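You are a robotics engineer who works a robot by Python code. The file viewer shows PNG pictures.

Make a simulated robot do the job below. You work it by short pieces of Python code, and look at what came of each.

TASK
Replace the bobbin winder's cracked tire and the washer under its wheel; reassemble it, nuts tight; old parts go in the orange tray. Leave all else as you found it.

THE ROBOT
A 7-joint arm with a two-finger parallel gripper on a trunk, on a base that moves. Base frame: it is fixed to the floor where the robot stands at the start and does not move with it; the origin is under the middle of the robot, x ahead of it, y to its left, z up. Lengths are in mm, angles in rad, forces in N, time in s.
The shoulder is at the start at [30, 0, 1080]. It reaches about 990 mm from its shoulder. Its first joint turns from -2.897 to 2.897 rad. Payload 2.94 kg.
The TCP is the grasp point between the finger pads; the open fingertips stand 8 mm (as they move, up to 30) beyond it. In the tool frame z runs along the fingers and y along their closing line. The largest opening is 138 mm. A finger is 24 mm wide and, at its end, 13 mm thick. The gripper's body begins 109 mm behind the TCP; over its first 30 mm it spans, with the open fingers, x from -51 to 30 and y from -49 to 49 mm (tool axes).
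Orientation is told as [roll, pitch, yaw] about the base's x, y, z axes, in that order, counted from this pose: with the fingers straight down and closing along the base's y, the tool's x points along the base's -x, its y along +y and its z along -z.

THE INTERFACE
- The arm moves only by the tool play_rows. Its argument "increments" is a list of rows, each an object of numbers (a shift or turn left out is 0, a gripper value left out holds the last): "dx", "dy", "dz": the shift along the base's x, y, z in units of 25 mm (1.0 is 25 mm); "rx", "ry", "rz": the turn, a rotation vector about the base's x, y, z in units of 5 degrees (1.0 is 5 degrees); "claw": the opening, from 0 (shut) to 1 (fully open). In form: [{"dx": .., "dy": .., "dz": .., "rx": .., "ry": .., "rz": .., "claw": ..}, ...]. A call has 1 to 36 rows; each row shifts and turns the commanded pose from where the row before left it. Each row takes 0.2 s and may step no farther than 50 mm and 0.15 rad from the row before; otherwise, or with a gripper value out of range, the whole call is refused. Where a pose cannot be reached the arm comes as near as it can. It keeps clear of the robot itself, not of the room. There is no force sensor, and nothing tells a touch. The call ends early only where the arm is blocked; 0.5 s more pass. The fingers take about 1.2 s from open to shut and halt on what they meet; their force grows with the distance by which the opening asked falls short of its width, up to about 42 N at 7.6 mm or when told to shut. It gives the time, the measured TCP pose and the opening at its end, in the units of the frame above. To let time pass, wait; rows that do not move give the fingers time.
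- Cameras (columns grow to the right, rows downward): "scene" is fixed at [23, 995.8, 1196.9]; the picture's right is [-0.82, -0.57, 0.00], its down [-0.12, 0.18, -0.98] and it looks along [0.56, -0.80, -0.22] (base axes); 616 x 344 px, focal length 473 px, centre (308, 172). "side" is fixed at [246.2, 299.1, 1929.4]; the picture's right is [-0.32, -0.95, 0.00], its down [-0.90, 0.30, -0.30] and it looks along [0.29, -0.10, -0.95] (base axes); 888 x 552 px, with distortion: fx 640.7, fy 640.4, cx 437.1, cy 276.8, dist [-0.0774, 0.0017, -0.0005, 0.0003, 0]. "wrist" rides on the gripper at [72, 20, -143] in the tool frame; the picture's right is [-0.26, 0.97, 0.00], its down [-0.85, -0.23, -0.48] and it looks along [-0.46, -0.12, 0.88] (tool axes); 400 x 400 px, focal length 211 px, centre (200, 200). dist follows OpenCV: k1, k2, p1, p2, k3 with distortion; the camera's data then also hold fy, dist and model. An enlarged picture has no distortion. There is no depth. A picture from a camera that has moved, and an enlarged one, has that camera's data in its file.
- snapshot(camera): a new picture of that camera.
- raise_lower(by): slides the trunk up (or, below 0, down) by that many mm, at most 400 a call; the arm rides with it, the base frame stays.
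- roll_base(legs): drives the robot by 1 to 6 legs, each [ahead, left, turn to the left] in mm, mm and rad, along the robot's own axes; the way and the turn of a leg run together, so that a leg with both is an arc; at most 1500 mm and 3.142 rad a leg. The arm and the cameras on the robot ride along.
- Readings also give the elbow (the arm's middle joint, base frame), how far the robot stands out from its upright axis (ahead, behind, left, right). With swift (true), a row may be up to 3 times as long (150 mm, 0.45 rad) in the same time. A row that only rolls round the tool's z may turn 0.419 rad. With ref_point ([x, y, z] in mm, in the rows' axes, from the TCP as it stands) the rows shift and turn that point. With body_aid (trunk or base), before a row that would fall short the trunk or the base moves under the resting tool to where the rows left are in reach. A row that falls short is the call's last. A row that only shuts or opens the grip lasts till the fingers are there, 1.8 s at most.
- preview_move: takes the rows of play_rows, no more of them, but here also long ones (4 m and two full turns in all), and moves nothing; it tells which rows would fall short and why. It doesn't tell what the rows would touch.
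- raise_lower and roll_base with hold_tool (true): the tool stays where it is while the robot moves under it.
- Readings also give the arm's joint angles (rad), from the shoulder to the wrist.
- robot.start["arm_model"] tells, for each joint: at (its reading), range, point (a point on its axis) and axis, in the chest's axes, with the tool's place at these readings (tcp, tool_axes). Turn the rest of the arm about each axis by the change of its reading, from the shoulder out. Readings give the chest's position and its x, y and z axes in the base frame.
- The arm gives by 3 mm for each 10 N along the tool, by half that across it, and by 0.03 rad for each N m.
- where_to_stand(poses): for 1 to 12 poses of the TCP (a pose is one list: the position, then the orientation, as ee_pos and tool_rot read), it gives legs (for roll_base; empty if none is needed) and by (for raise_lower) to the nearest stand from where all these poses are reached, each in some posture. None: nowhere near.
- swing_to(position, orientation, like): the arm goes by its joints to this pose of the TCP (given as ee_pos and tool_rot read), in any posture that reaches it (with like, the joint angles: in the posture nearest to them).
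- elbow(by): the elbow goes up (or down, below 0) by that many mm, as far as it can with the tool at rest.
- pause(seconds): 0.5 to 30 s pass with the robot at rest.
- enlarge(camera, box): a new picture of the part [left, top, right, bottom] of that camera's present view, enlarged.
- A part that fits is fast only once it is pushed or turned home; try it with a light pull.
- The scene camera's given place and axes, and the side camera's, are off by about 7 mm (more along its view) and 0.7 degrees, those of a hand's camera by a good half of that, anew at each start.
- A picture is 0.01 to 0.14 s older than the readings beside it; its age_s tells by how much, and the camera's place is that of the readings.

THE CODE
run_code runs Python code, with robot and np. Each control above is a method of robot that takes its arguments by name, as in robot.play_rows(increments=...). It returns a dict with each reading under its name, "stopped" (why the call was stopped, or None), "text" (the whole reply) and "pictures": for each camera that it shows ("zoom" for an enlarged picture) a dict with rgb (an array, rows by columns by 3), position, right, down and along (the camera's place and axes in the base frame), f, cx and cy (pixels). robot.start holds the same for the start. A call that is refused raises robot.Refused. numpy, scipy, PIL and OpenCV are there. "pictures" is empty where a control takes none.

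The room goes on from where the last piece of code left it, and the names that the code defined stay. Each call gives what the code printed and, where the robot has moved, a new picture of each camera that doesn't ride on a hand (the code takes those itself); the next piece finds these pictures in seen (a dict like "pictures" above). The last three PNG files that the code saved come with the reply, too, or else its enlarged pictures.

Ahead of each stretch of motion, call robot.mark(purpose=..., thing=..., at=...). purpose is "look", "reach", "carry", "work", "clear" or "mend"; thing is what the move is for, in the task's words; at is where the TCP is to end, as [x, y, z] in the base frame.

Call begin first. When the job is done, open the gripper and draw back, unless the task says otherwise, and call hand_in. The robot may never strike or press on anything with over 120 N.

Request:
begin()

```text
The code runs in /workdir/runs/start0.
time: 0.0
ee_pos: [355.5, -201.9, 1128.3]
tool_rot: [0.0, 0.0, 0.0]
gripper_width: 138.1
joint angles: [0.34, -0.005, -0.216, 1.782, -0.002, 1.363, -0.555]
elbow: [57.0, -16.5, 1440.4]
trunk travel left (down, up): [-300.0, 154.0]
robot x, y, heading: [0.3, 1.2, 0.008]
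stands out: [405.0, 283.0, 283.0, 295.0]
chest position: [-1.5, -0.4, 1079.8]
chest axes: [[1.0, 0.0, 0.0], [0.0, 1.0, 0.0], [0.0, 0.0, 1.0]]
at 0 s; pictures: scene, side
```

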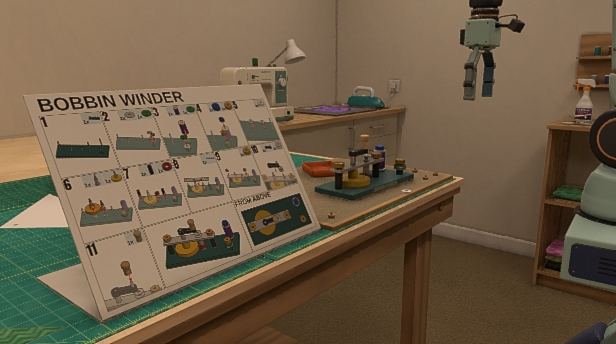

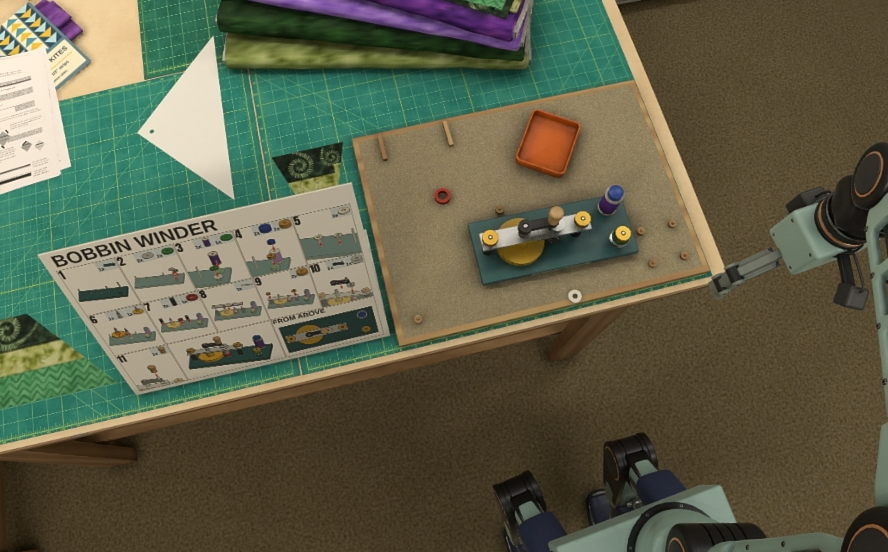

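```python
from PIL import Image
import cv2, json
print({k:(v if k not in('pictures',) else list(v.keys())) for k,v in robot.start.items()})
def save(p,name,s=1):
    im=Image.fromarray(p['rgb'] if isinstance(p,dict) else p)
    if s!=1: im=im.resize((int(im.width*s),int(im.height*s)),Image.LANCZOS)
    im.save(name)
def zoom(cam,box,name=None):
    r=robot.enlarge(camera=cam,box=box); p=r['pictures']['zoom']
    if name: save(p,name)
    return p
p=zoom('scene',[20,80,330,325],'a.png'); print(p['rgb'].shape,{k:v for k,v in p.items() if k!='rgb'})
p=zoom('side',[440,150,700,320],'b.png'); print(p['rgb'].shape,{k:v for k,v in p.items() if k!='rgb'})
p=zoom('scene',[295,110,455,215],'c.png')
```

```text
{'stopped': None, 'text': 'time: 0.0\nee_pos: [355.5, -201.9, 1128.3]\ntool_rot: [0.0, 0.0, 0.0]\ngripper_width: 138.1\njoint angles: [0.34, -0.005, -0.216, 1.782, -0.002, 1.363, -0.555]\nelbow: [57.0, -16.5, 1440.4]\ntrunk travel left (down, up): [-300.0, 154.0]\nrobot x, y, heading: [0.3, 1.2, 0.008]\nstands out: [405.0, 283.0, 283.0, 295.0]\nchest position: [-1.5, -0.4, 1079.8]\nchest axes: [[1.0, 0.0, 0.0], [0.0, 1.0, 0.0], [0.0, 0.0, 1.0]]', 'time': 0.0, 'ee_pos': [355.5, -201.9, 1128.3], 'tool_rot': [0.0, 0.0, 0.0], 'gripper_width': 138.1, 'joint angles': [0.34, -0.005, -0.216, 1.782, -0.002, 1.363, -0.555], 'elbow': [57.0, -16.5, 1440.4], 'trunk travel left (down, up)': [-300.0, 154.0], 'robot x, y, heading': [0.3, 1.2, 0.008], 'stands out': [405.0, 283.0, 283.0, 295.0], 'chest position': [-1.5, -0.4, 1079.8], 'chest axes': [[1.0, 0.0, 0.0], [0.0, 1.0, 0.0], [0.0, 0.0, 1.0]], 'pictures': ['scene', 'wrist', 'side'], 'arm_model': {'at': [0.33982, -0.00454, -0.2159, 1.78268, -0.00105, 1.36345, -0.55536], 'range': [[-2.86234, 2.86234], [-1.46608, 2.05949], [-2.56563, 2.56563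], [0.03491, 2.56563], [-2.86234, 2.86234], [-2.00713, 2.00713], [-3.00197, 3.00197]], 'point': [[30.0, 0.0, -140.0], [30.0, 0.0, 0.0], [29.6, 0.2, 108.0], [57.6, -17.5, 360.1], [156.6, -79.1, 370.5], [354.5, -201.9, 321.5], [354.5, -201.9, 251.5]], 'axis': [[0.0, 0.0, -1.0], [0.3333, 0.9428, 0.0], [-0.0042, 0.0015, 1.0], [0.5275, 0.8495, 0.001], [0.8314, -0.516, -0.206], [0.5274, 0.8496, 0.0], [-0.0001, 0.0, -1.0]], 'slides': [False, False, False, False, False, False, False], 'tcp': [354.5, -201.9, 49.5], 'tool_axes': [[-1.0, 0.0, 0.0001], [0.0, 1.0, 0.0], [-0.0001, 0.0, -1.0]]}}
(344, 616, 3) {'position': array([  23. ,  995.8, 1196.9]), 'right': array([-0.8188, -0.5741,  0.    ]), 'down': array([-0.1242,  0.1772, -0.9763]), 'along': array([ 0.5605, -0.7994, -0.2164]), 'f': 663.5, 'cx': 432.5, 'cy': 129.2, 'age_s': 0.094}
(549, 888, 3) {'position': array([ 246.2,  299.1, 1929.4]), 'right': array([-0.3178, -0.9481,  0.    ]), 'down': array([-0.9033,  0.3028, -0.3041]), 'along': array([ 0.2883, -0.0966, -0.9527]), 'f': 2037.4, 'cx': 14.6, 'cy': 409.7, 'age_s': 0.076}
at 0 s; pictures: a.png, b.png, c.png
```

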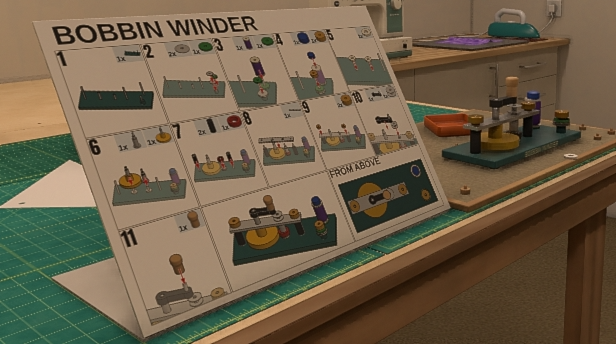

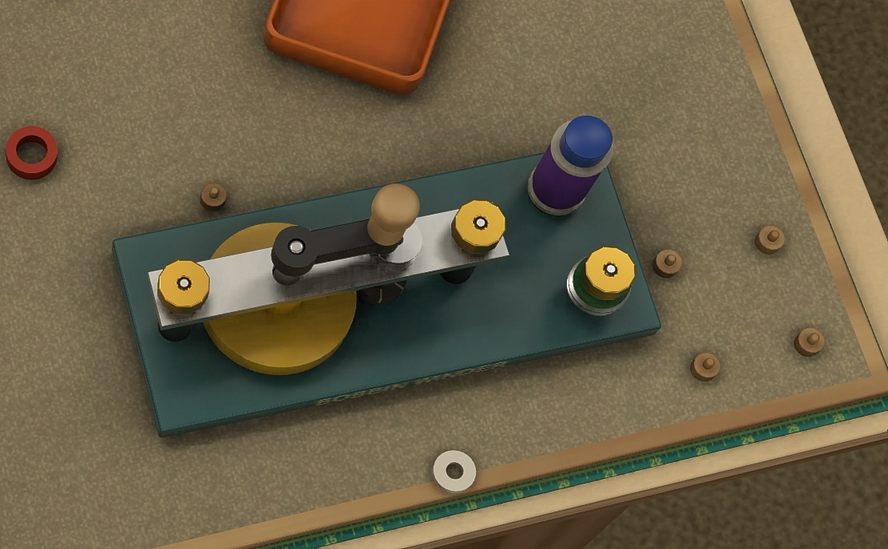

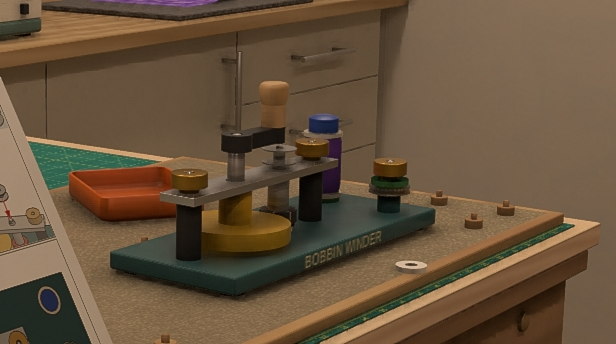

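```python
p=zoom('scene',[35,105,145,175]); save(p,'a.png',2)
p=zoom('scene',[115,95,215,165]); save(p,'b.png',2)
p=zoom('scene',[195,90,295,160]); save(p,'c.png',2)
```

```text
at 0 s; pictures: a.png, b.png, c.png
```

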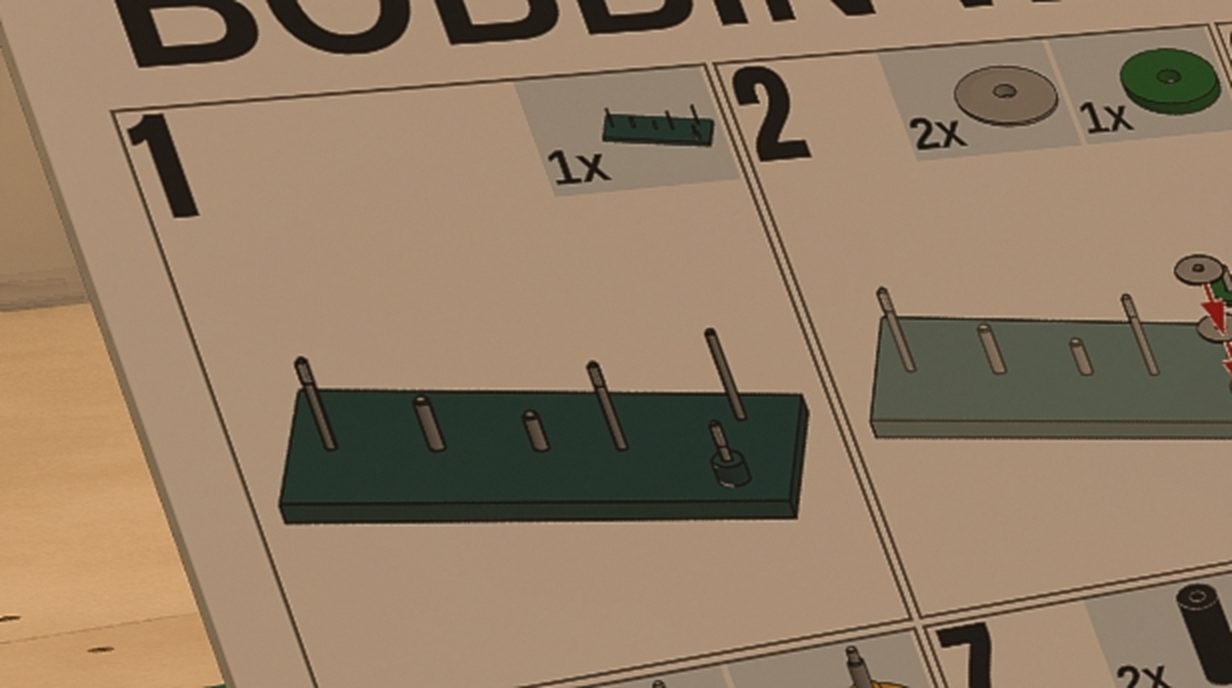

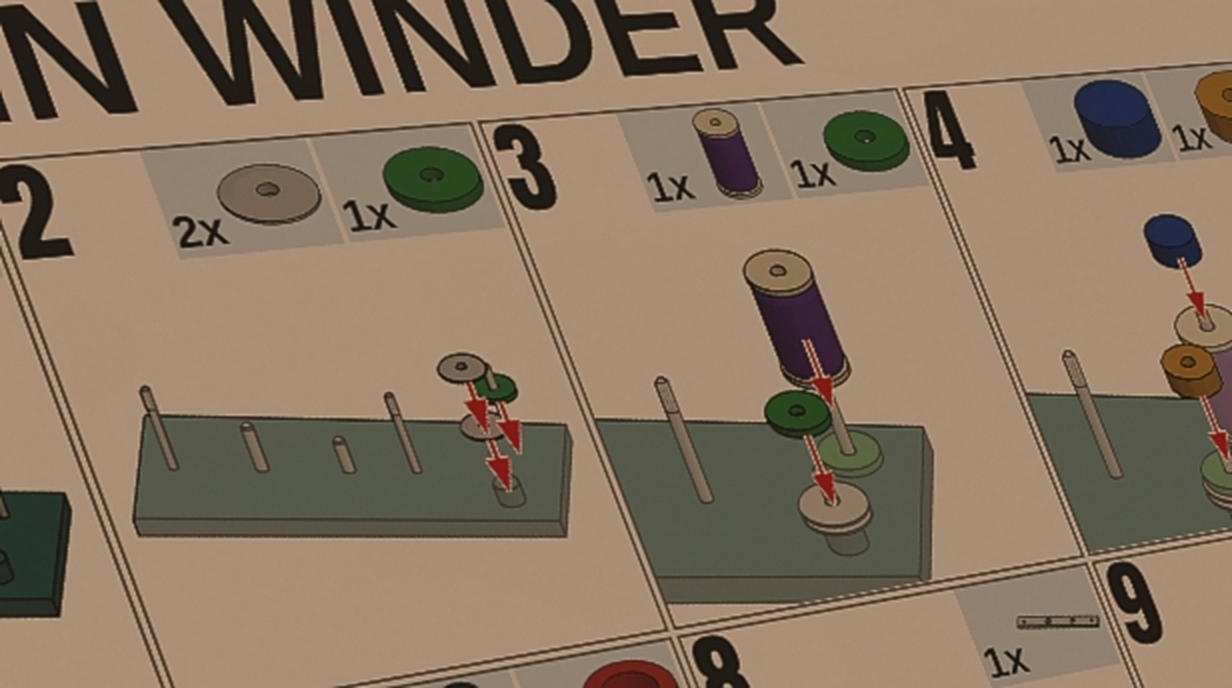

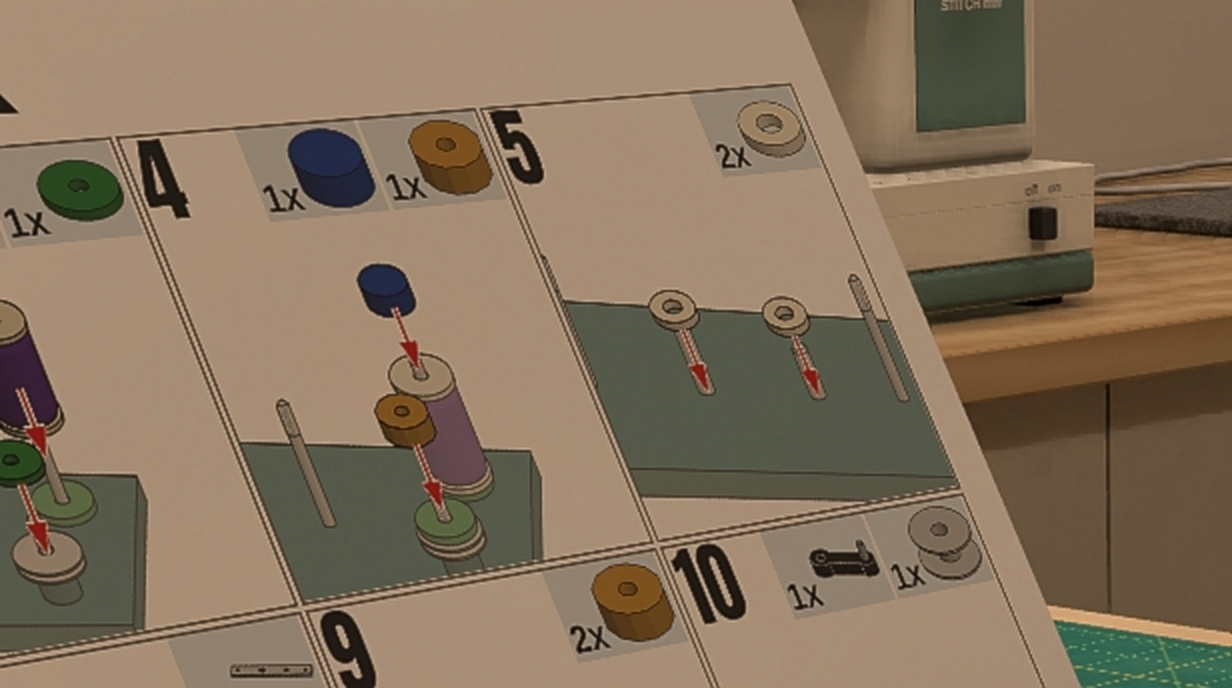

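```python
p=zoom('scene',[55,160,160,232]); save(p,'a.png',2)
p=zoom('scene',[125,150,230,215]); save(p,'b.png',2)
p=zoom('scene',[205,138,305,198]); save(p,'c.png',2)
```

```text
at 0 s; pictures: a.png, b.png, c.png
```

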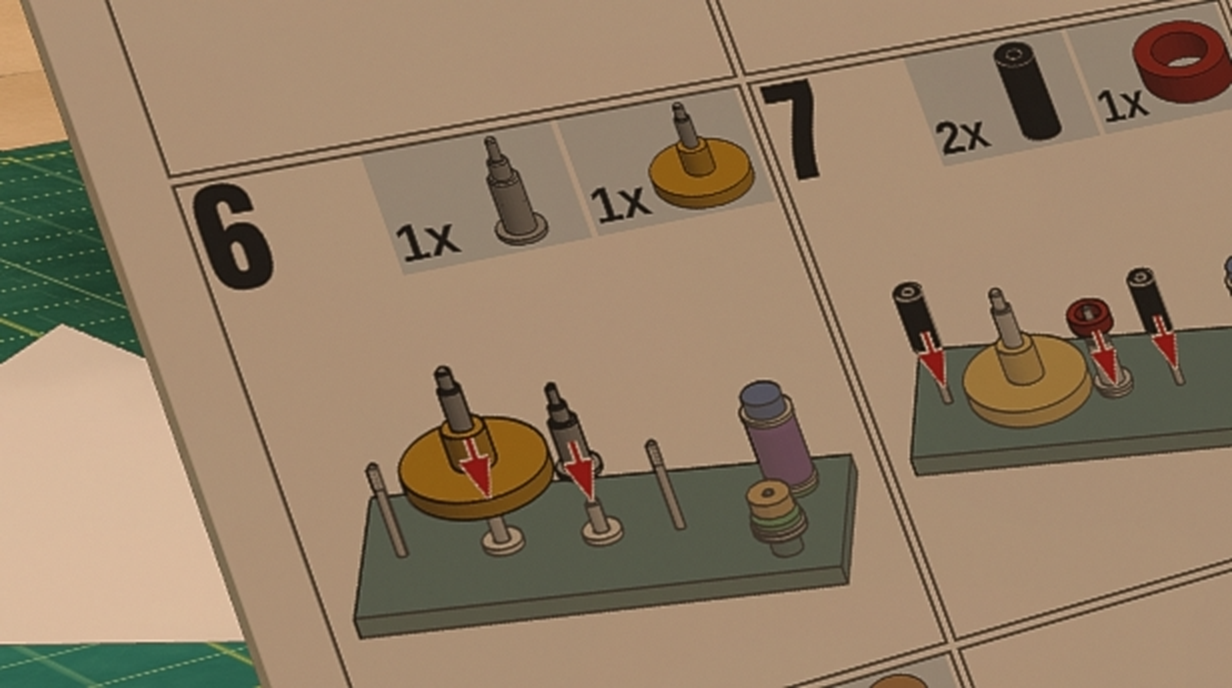

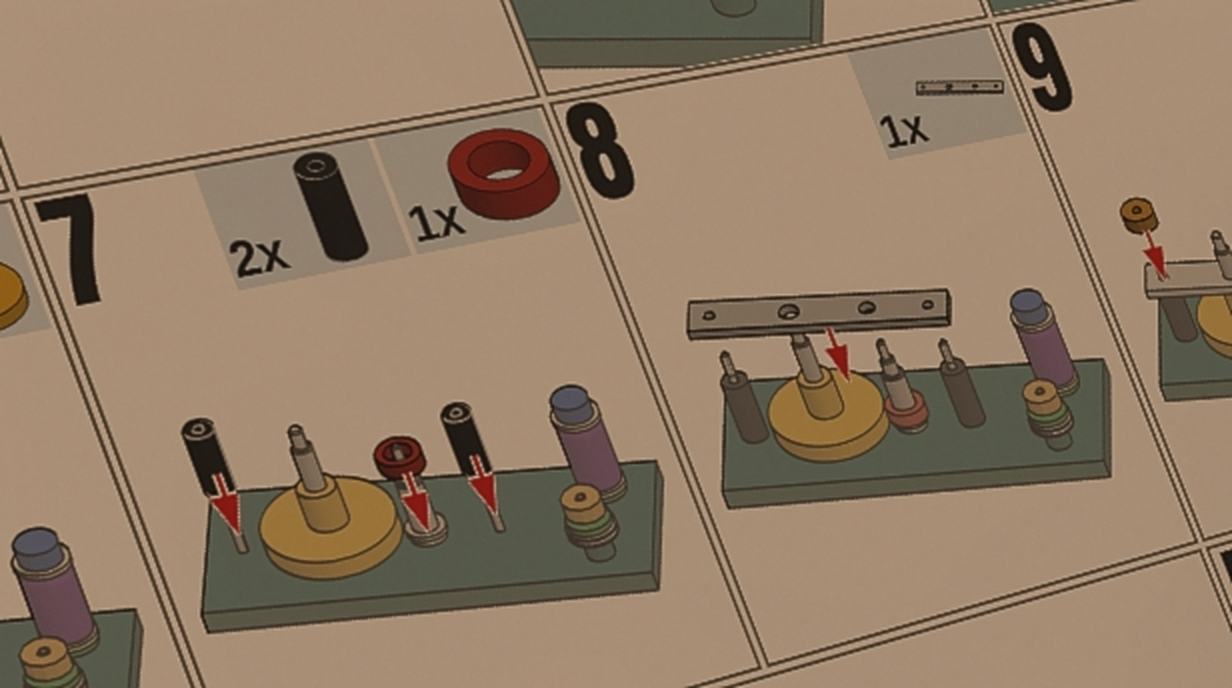

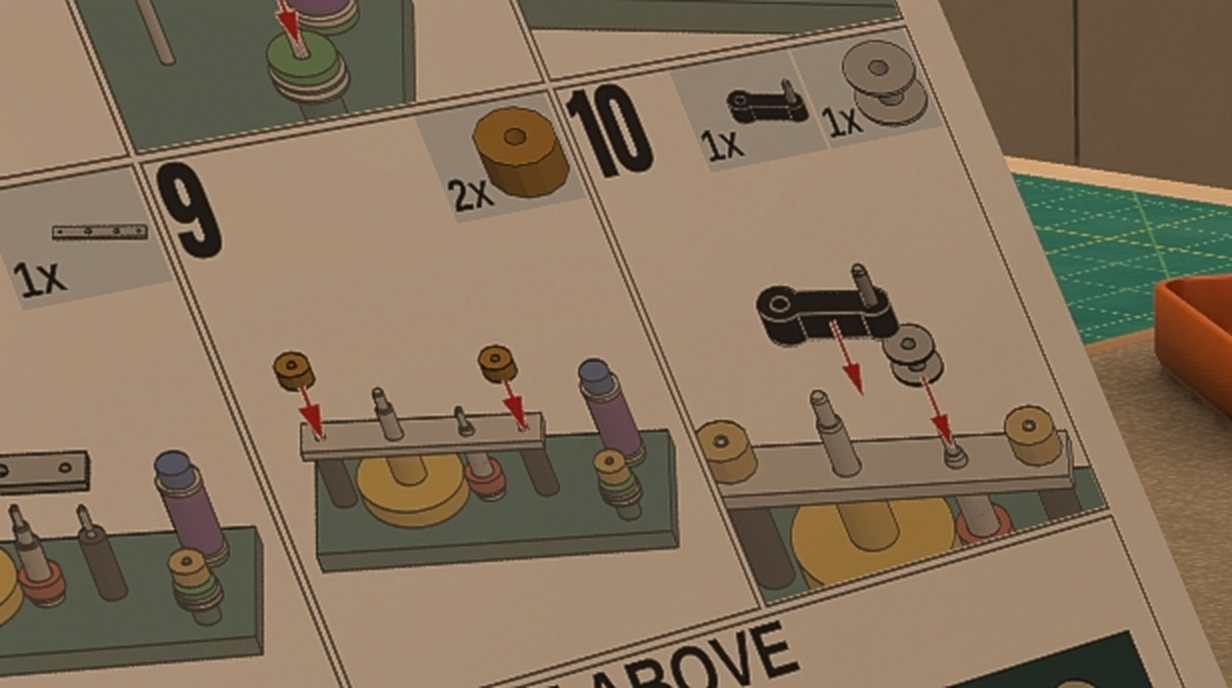

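```python
p=zoom('scene',[75,225,185,320]); save(p,'a.png',2)
p=zoom('scene',[150,205,255,280]); save(p,'b.png',2)
p=zoom('scene',[225,185,325,255]); save(p,'c.png',2)
```

```text
at 0 s; pictures: a.png, b.png, c.png
```

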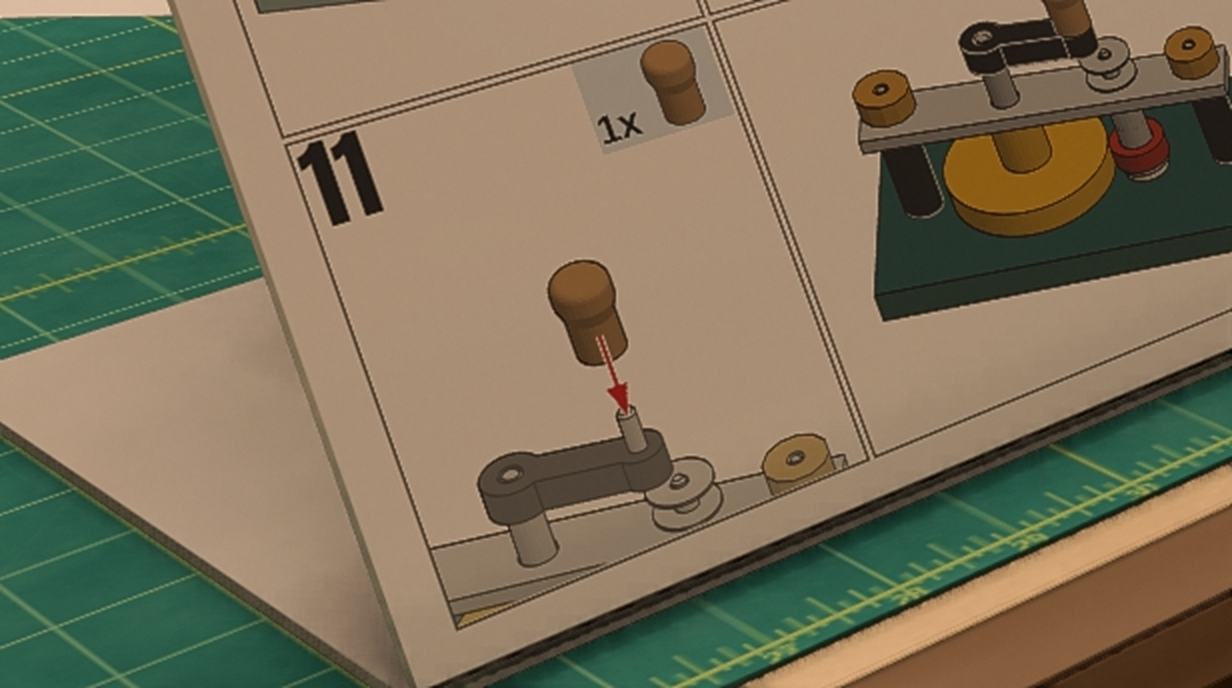

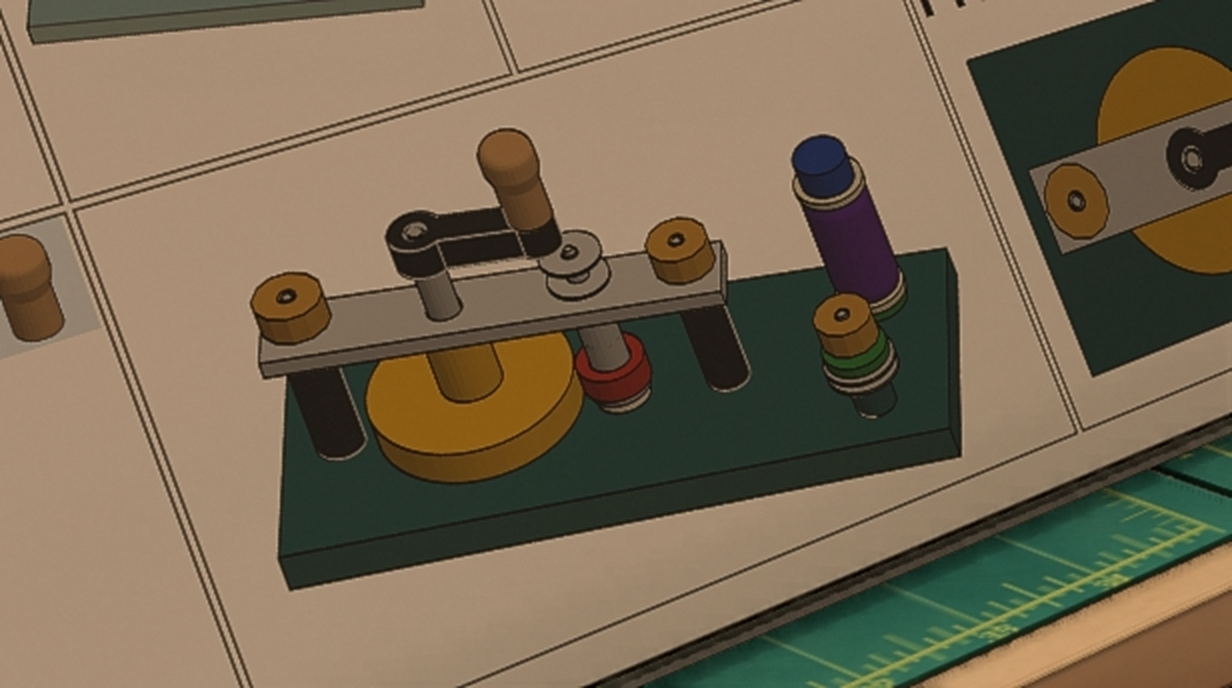

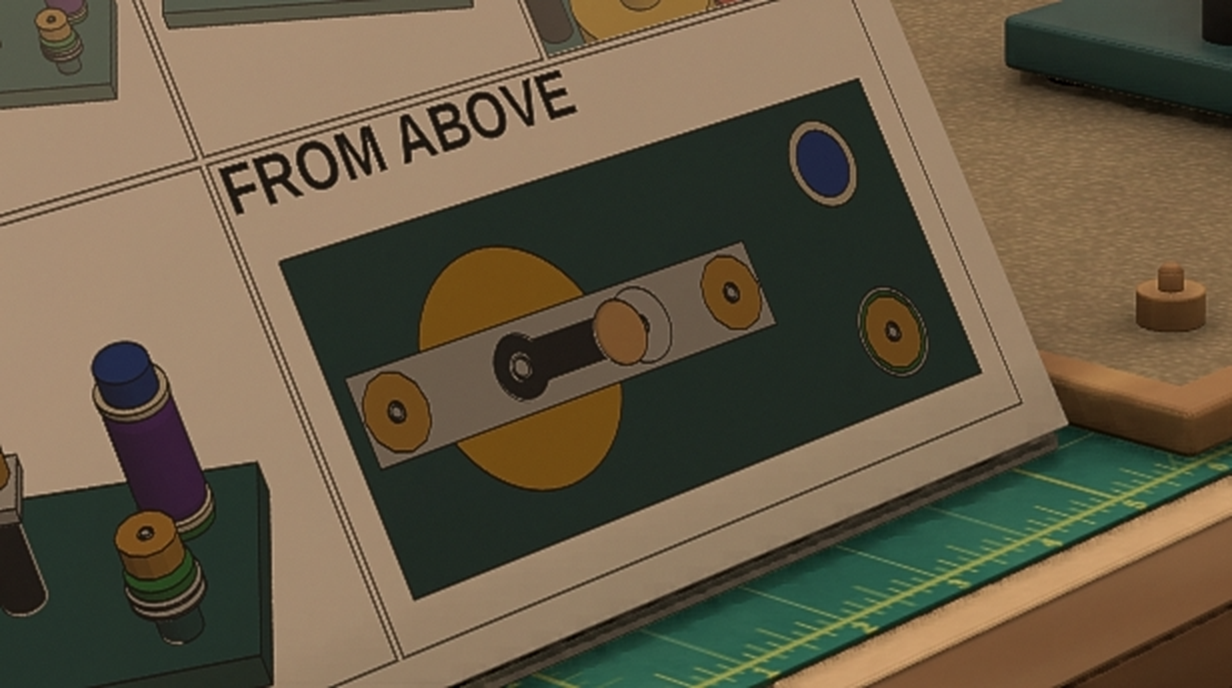

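```python
p=zoom('scene',[318,115,420,200]); save(p,'a.png',2)
p=zoom('side',[340,70,730,350]); save(p,'b.png',1.6)
p=zoom('side',[470,195,618,287]); save(p,'c.png',1.6)
```

```text
at 0 s; pictures: a.png, b.png, c.png
```

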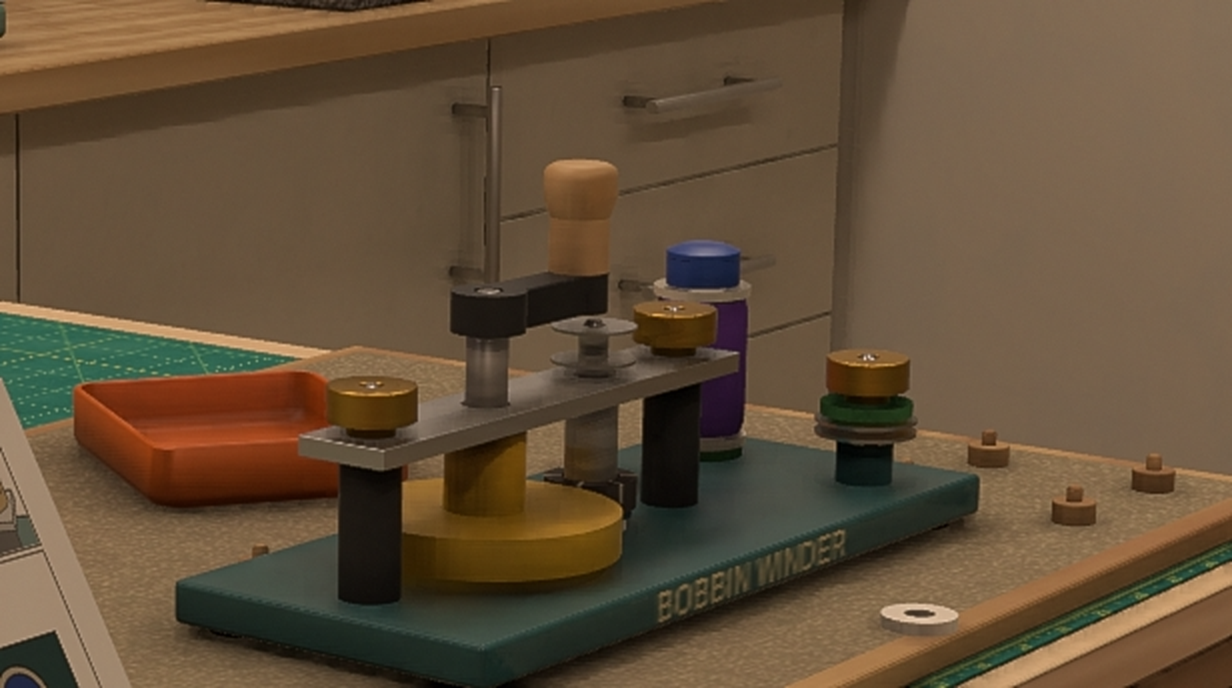

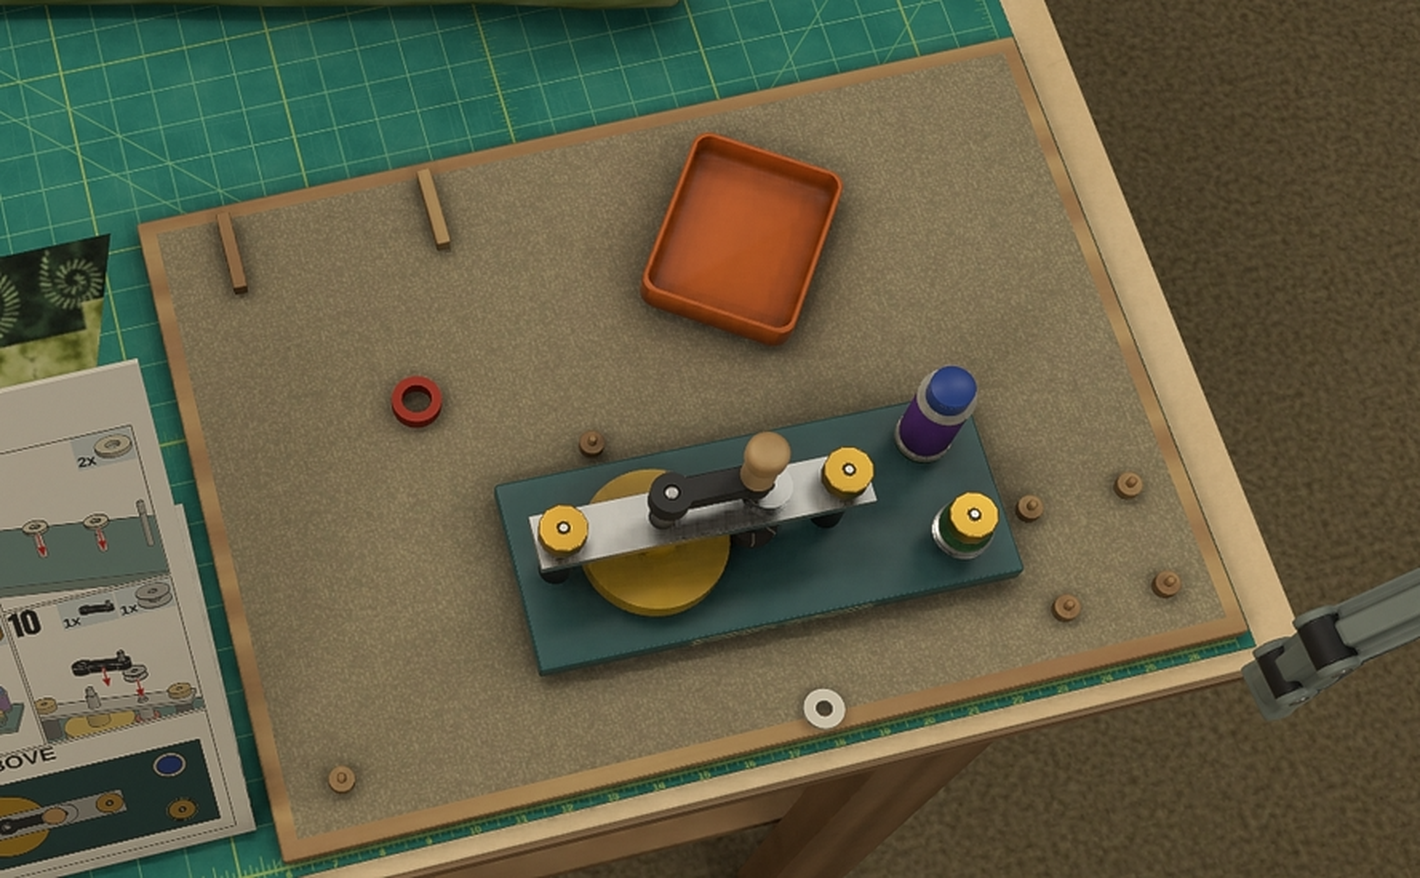

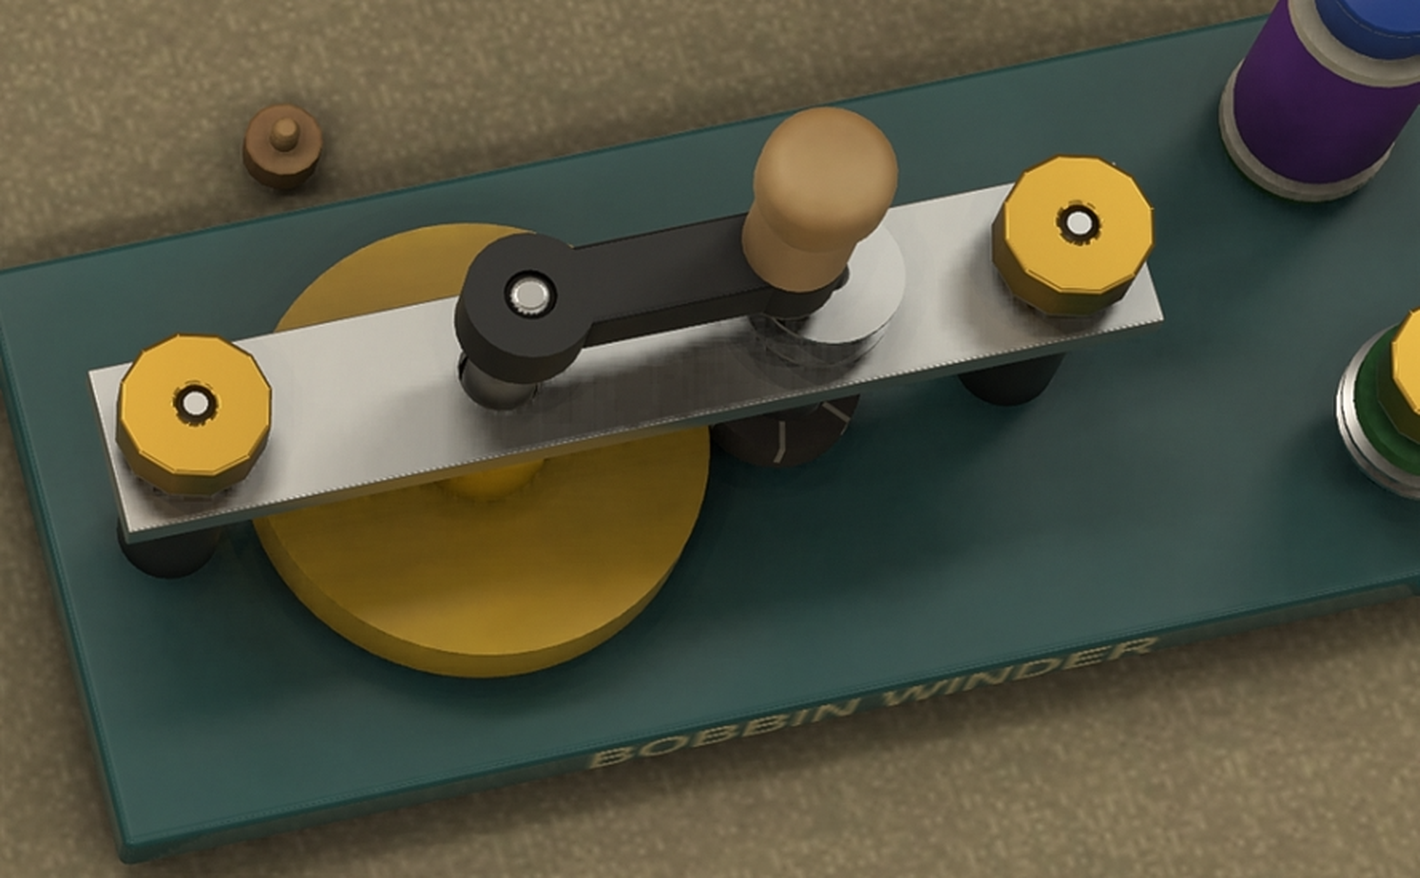

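```python
np.set_printoptions(precision=2,suppress=True,linewidth=160)
def ray(p,u,v):
    d=np.array(p['along'])+np.array(p['right'])*(u-p['cx'])/p['f']+np.array(p['down'])*(v-p['cy'])/p['f']
    return np.array(p['position'],float),d/np.linalg.norm(d)
def proj(p,X):
    d=np.array(X,float)-p['position']
    z=d@p['along']; return np.stack([p['cx']+p['f']*(d@p['right'])/z,p['cy']+p['f']*(d@p['down'])/z],-1)
def onz(p,u,v,z):
    o,d=ray(p,u,v); return o+d*(z-o[2])/d[2]
def tri(rays):
    A=np.zeros((3,3));b=np.zeros(3)
    for o,d in rays:
        M=np.eye(3)-np.outer(d,d);A+=M;b+=M@o
    X=np.linalg.solve(A,b)
    return X,[round(float(np.linalg.norm(np.cross(X-o,d))),1) for o,d in rays]
pa=zoom('scene',[318,115,420,200]); pb=zoom('side',[340,70,730,350]); pc=zoom('side',[470,195,618,287])
print(pa['f'],pb['f'],pc['f'])
pts={'nutL':((372,385),pc,(195,403)),'nutR':((675,309),pc,(1079,222)),'shaft':((489,291),pc,(529,294)),'nutT':((868,357),pb,(974,514)),
'washer':((919,613),pb,(824,708)),'pegA':((989,431),pb,(1130,482)),'pegB':((1154,456),pb,(1168,582)),'pegC':((1074,488),pb,(1068,605)),'pegD':((260,547),pc,(285,132)),
'baseFL':((487,655),pc,(121,845)),'baseFR':((979,477),pb,(1024,570)),'baseBL':((177,582),pb,(496,486)),'barFL':((385,452),pc,(130,531)),'barBL':((300,433),pc,(89,372)),'barFR':((739,354),pc,(1163,319)),'knob':((581,163),pc,(828,170))}
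for k,(a,p2,b) in pts.items():
    print(k,*tri([ray(pa,a[0]/2,a[1]/2),ray(p2,b[0]/1.6,b[1]/1.6)]))
w=robot.snapshot(camera='wrist'); print({k:v for k,v in w['pictures']['wrist'].items() if k!='rgb'}); save(w['pictures']['wrist'],'a.png',2)
p=zoom('scene',[390,165,450,200]); save(p,'b.png',2)
p=zoom('side',[540,250,690,310]); save(p,'c.png',1.6)
```

```text
1912.5 1228.0 3798.8
nutL [565.83 102.71 987.76] [1.2, 1.2]
nutR [549.13 -48.39 988.57] [1.1, 1.1]
shaft [ 559.88   48.48 1007.05] [1.2, 1.2]
nutT [ 511.3  -108.13  968.27] [1.1, 1.1]
washer [448.58  -9.19 915.75] [1.2, 1.2]
pegA [ 513.29 -215.41  925.42] [1.1, 1.1]
pegB [ 453.43 -210.17  925.19] [1.0, 1.0]
pegC [ 458.82 -153.68  924.23] [1.0, 1.0]
pegD [632.28  56.08 922.63] [0.9, 0.9]
baseFL [513.61 129.28 924.42] [2.2, 2.2]
baseFR [ 484.29 -137.9   927.44] [0.8, 0.8]
baseBL [621.73 116.7  926.06] [1.3, 1.3]
barFL [552.52 117.72 973.11] [1.4, 1.4]
barBL [581.44 114.98 974.34] [1.1, 1.1]
barFR [532.78 -60.25 974.43] [1.1, 1.1]
knob [ 554.01    4.87 1039.42] [0.7, 0.7]
{'position': array([ 282.1, -180.2, 1272.6]), 'right': array([ 0.26,  0.97, -0.  ]), 'down': array([ 0.85, -0.23,  0.48]), 'along': array([ 0.46, -0.13, -0.88]), 'f': 210.6, 'cx': 200.0, 'cy': 200.0, 'age_s': 0.014}
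at 0 s; pictures: a.png, b.png, c.png
```

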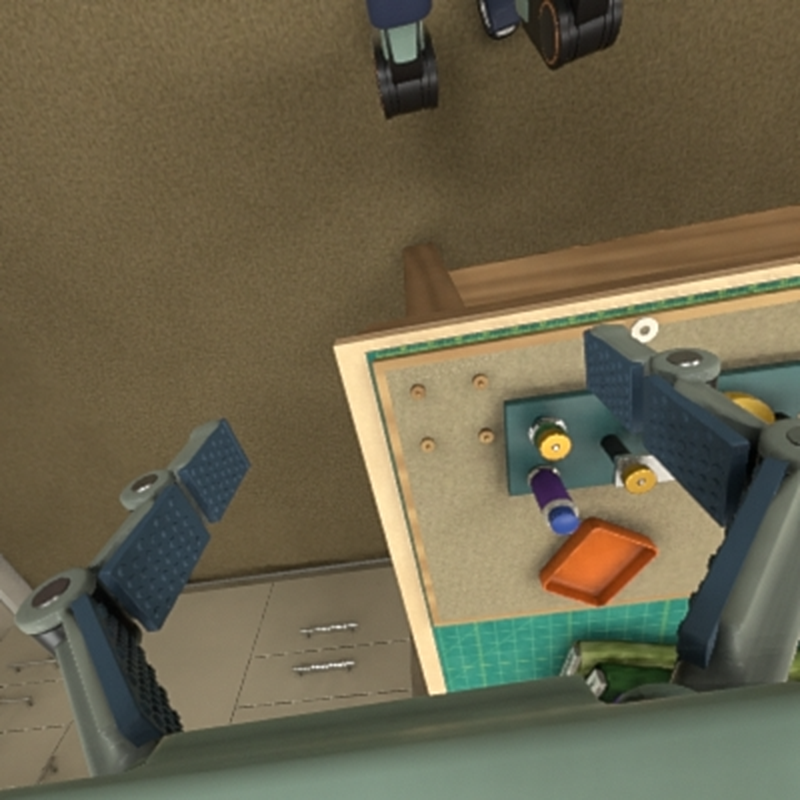

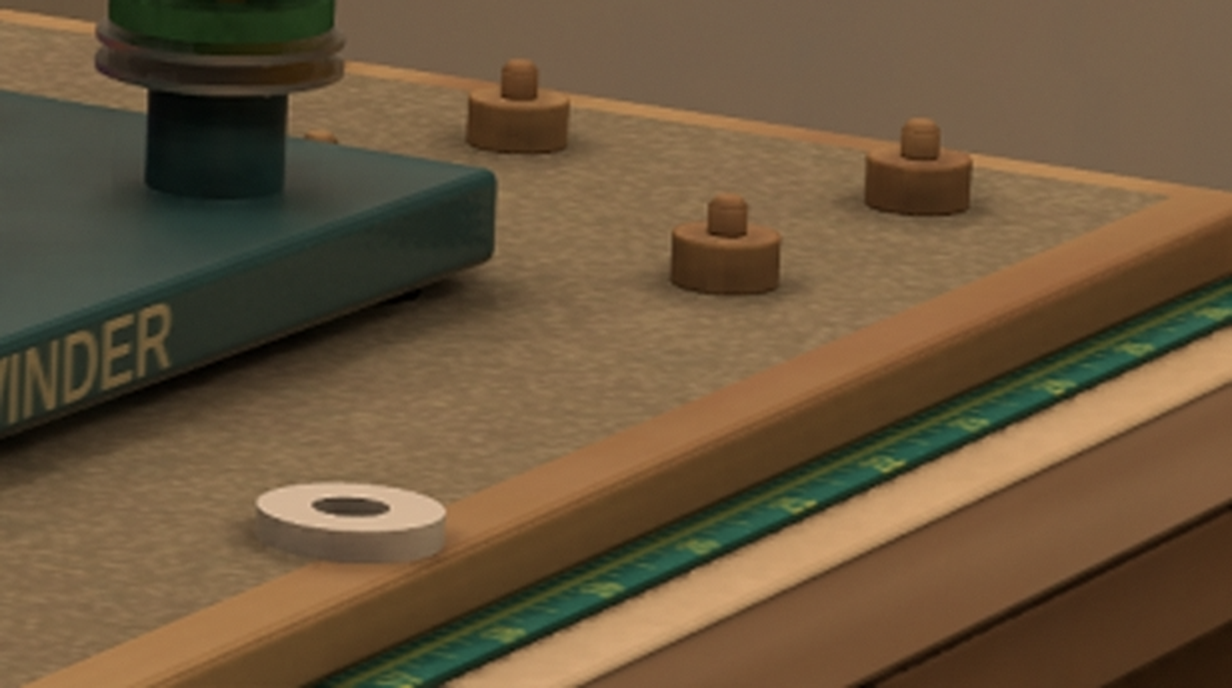

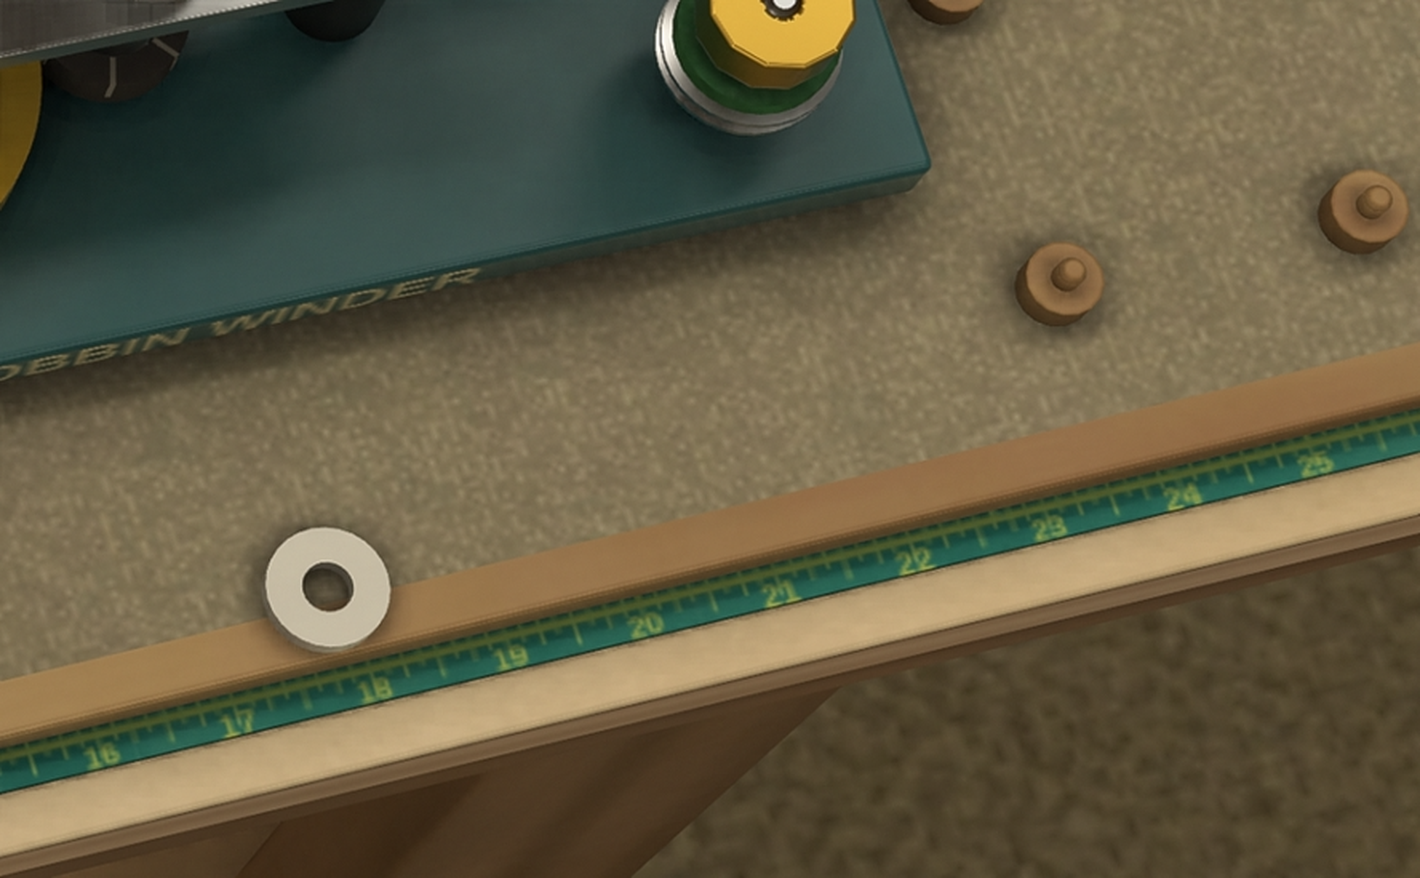

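```python
np.set_printoptions(precision=4,suppress=True,linewidth=160)
for i in range(3):
    w=robot.snapshot(camera='wrist'); print({k:v for k,v in w.items() if k!='pictures' and k!='text'}); print({k:v for k,v in w['pictures']['wrist'].items() if k!='rgb'})
print({k:v for k,v in robot.start['pictures']['wrist'].items() if k!='rgb'})
print(w['text'])
p=zoom('scene',[420,0,560,110]); save(p,'a.png',2)
p=zoom('side',[700,190,888,320]); save(p,'b.png',1.5)
p=zoom('wrist',[180,150,380,350]); save(p,'c.png',2); print(p['rgb'].shape,p['f'])
print([m for m in dir(robot) if not m.startswith('_')])
```

```text
{'stopped': None, 'taken': ''}
{'position': array([ 282.1, -180.2, 1272.6]), 'right': array([ 0.2621,  0.9651, -0.0016]), 'down': array([ 0.8492, -0.2299,  0.4753]), 'along': array([ 0.4584, -0.126 , -0.8798]), 'f': 210.6, 'cx': 200.0, 'cy': 200.0, 'age_s': 0.014}
{'stopped': None, 'taken': ''}
{'position': array([ 282.1, -180.2, 1272.6]), 'right': array([ 0.2621,  0.9651, -0.0016]), 'down': array([ 0.8492, -0.2299,  0.4753]), 'along': array([ 0.4584, -0.126 , -0.8798]), 'f': 210.6, 'cx': 200.0, 'cy': 200.0, 'age_s': 0.014}
{'stopped': None, 'taken': ''}
{'position': array([ 282.1, -180.2, 1272.6]), 'right': array([ 0.2621,  0.9651, -0.0016]), 'down': array([ 0.8492, -0.2299,  0.4753]), 'along': array([ 0.4584, -0.126 , -0.8798]), 'f': 210.6, 'cx': 200.0, 'cy': 200.0, 'age_s': 0.014}
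{'position': array([ 282.1, -180.2, 1272.6]), 'right': array([ 0.2621,  0.9651, -0.0016]), 'down': array([ 0.8492, -0.2299,  0.4753]), 'along': array([ 0.4584, -0.126 , -0.8798]), 'f': 210.6, 'cx': 200.0, 'cy': 200.0, 'age_s': 0.014}
taken
(400, 400, 3) 421.3
['Refused', 'start']
at 0 s; pictures: a.png, b.png, c.png
```

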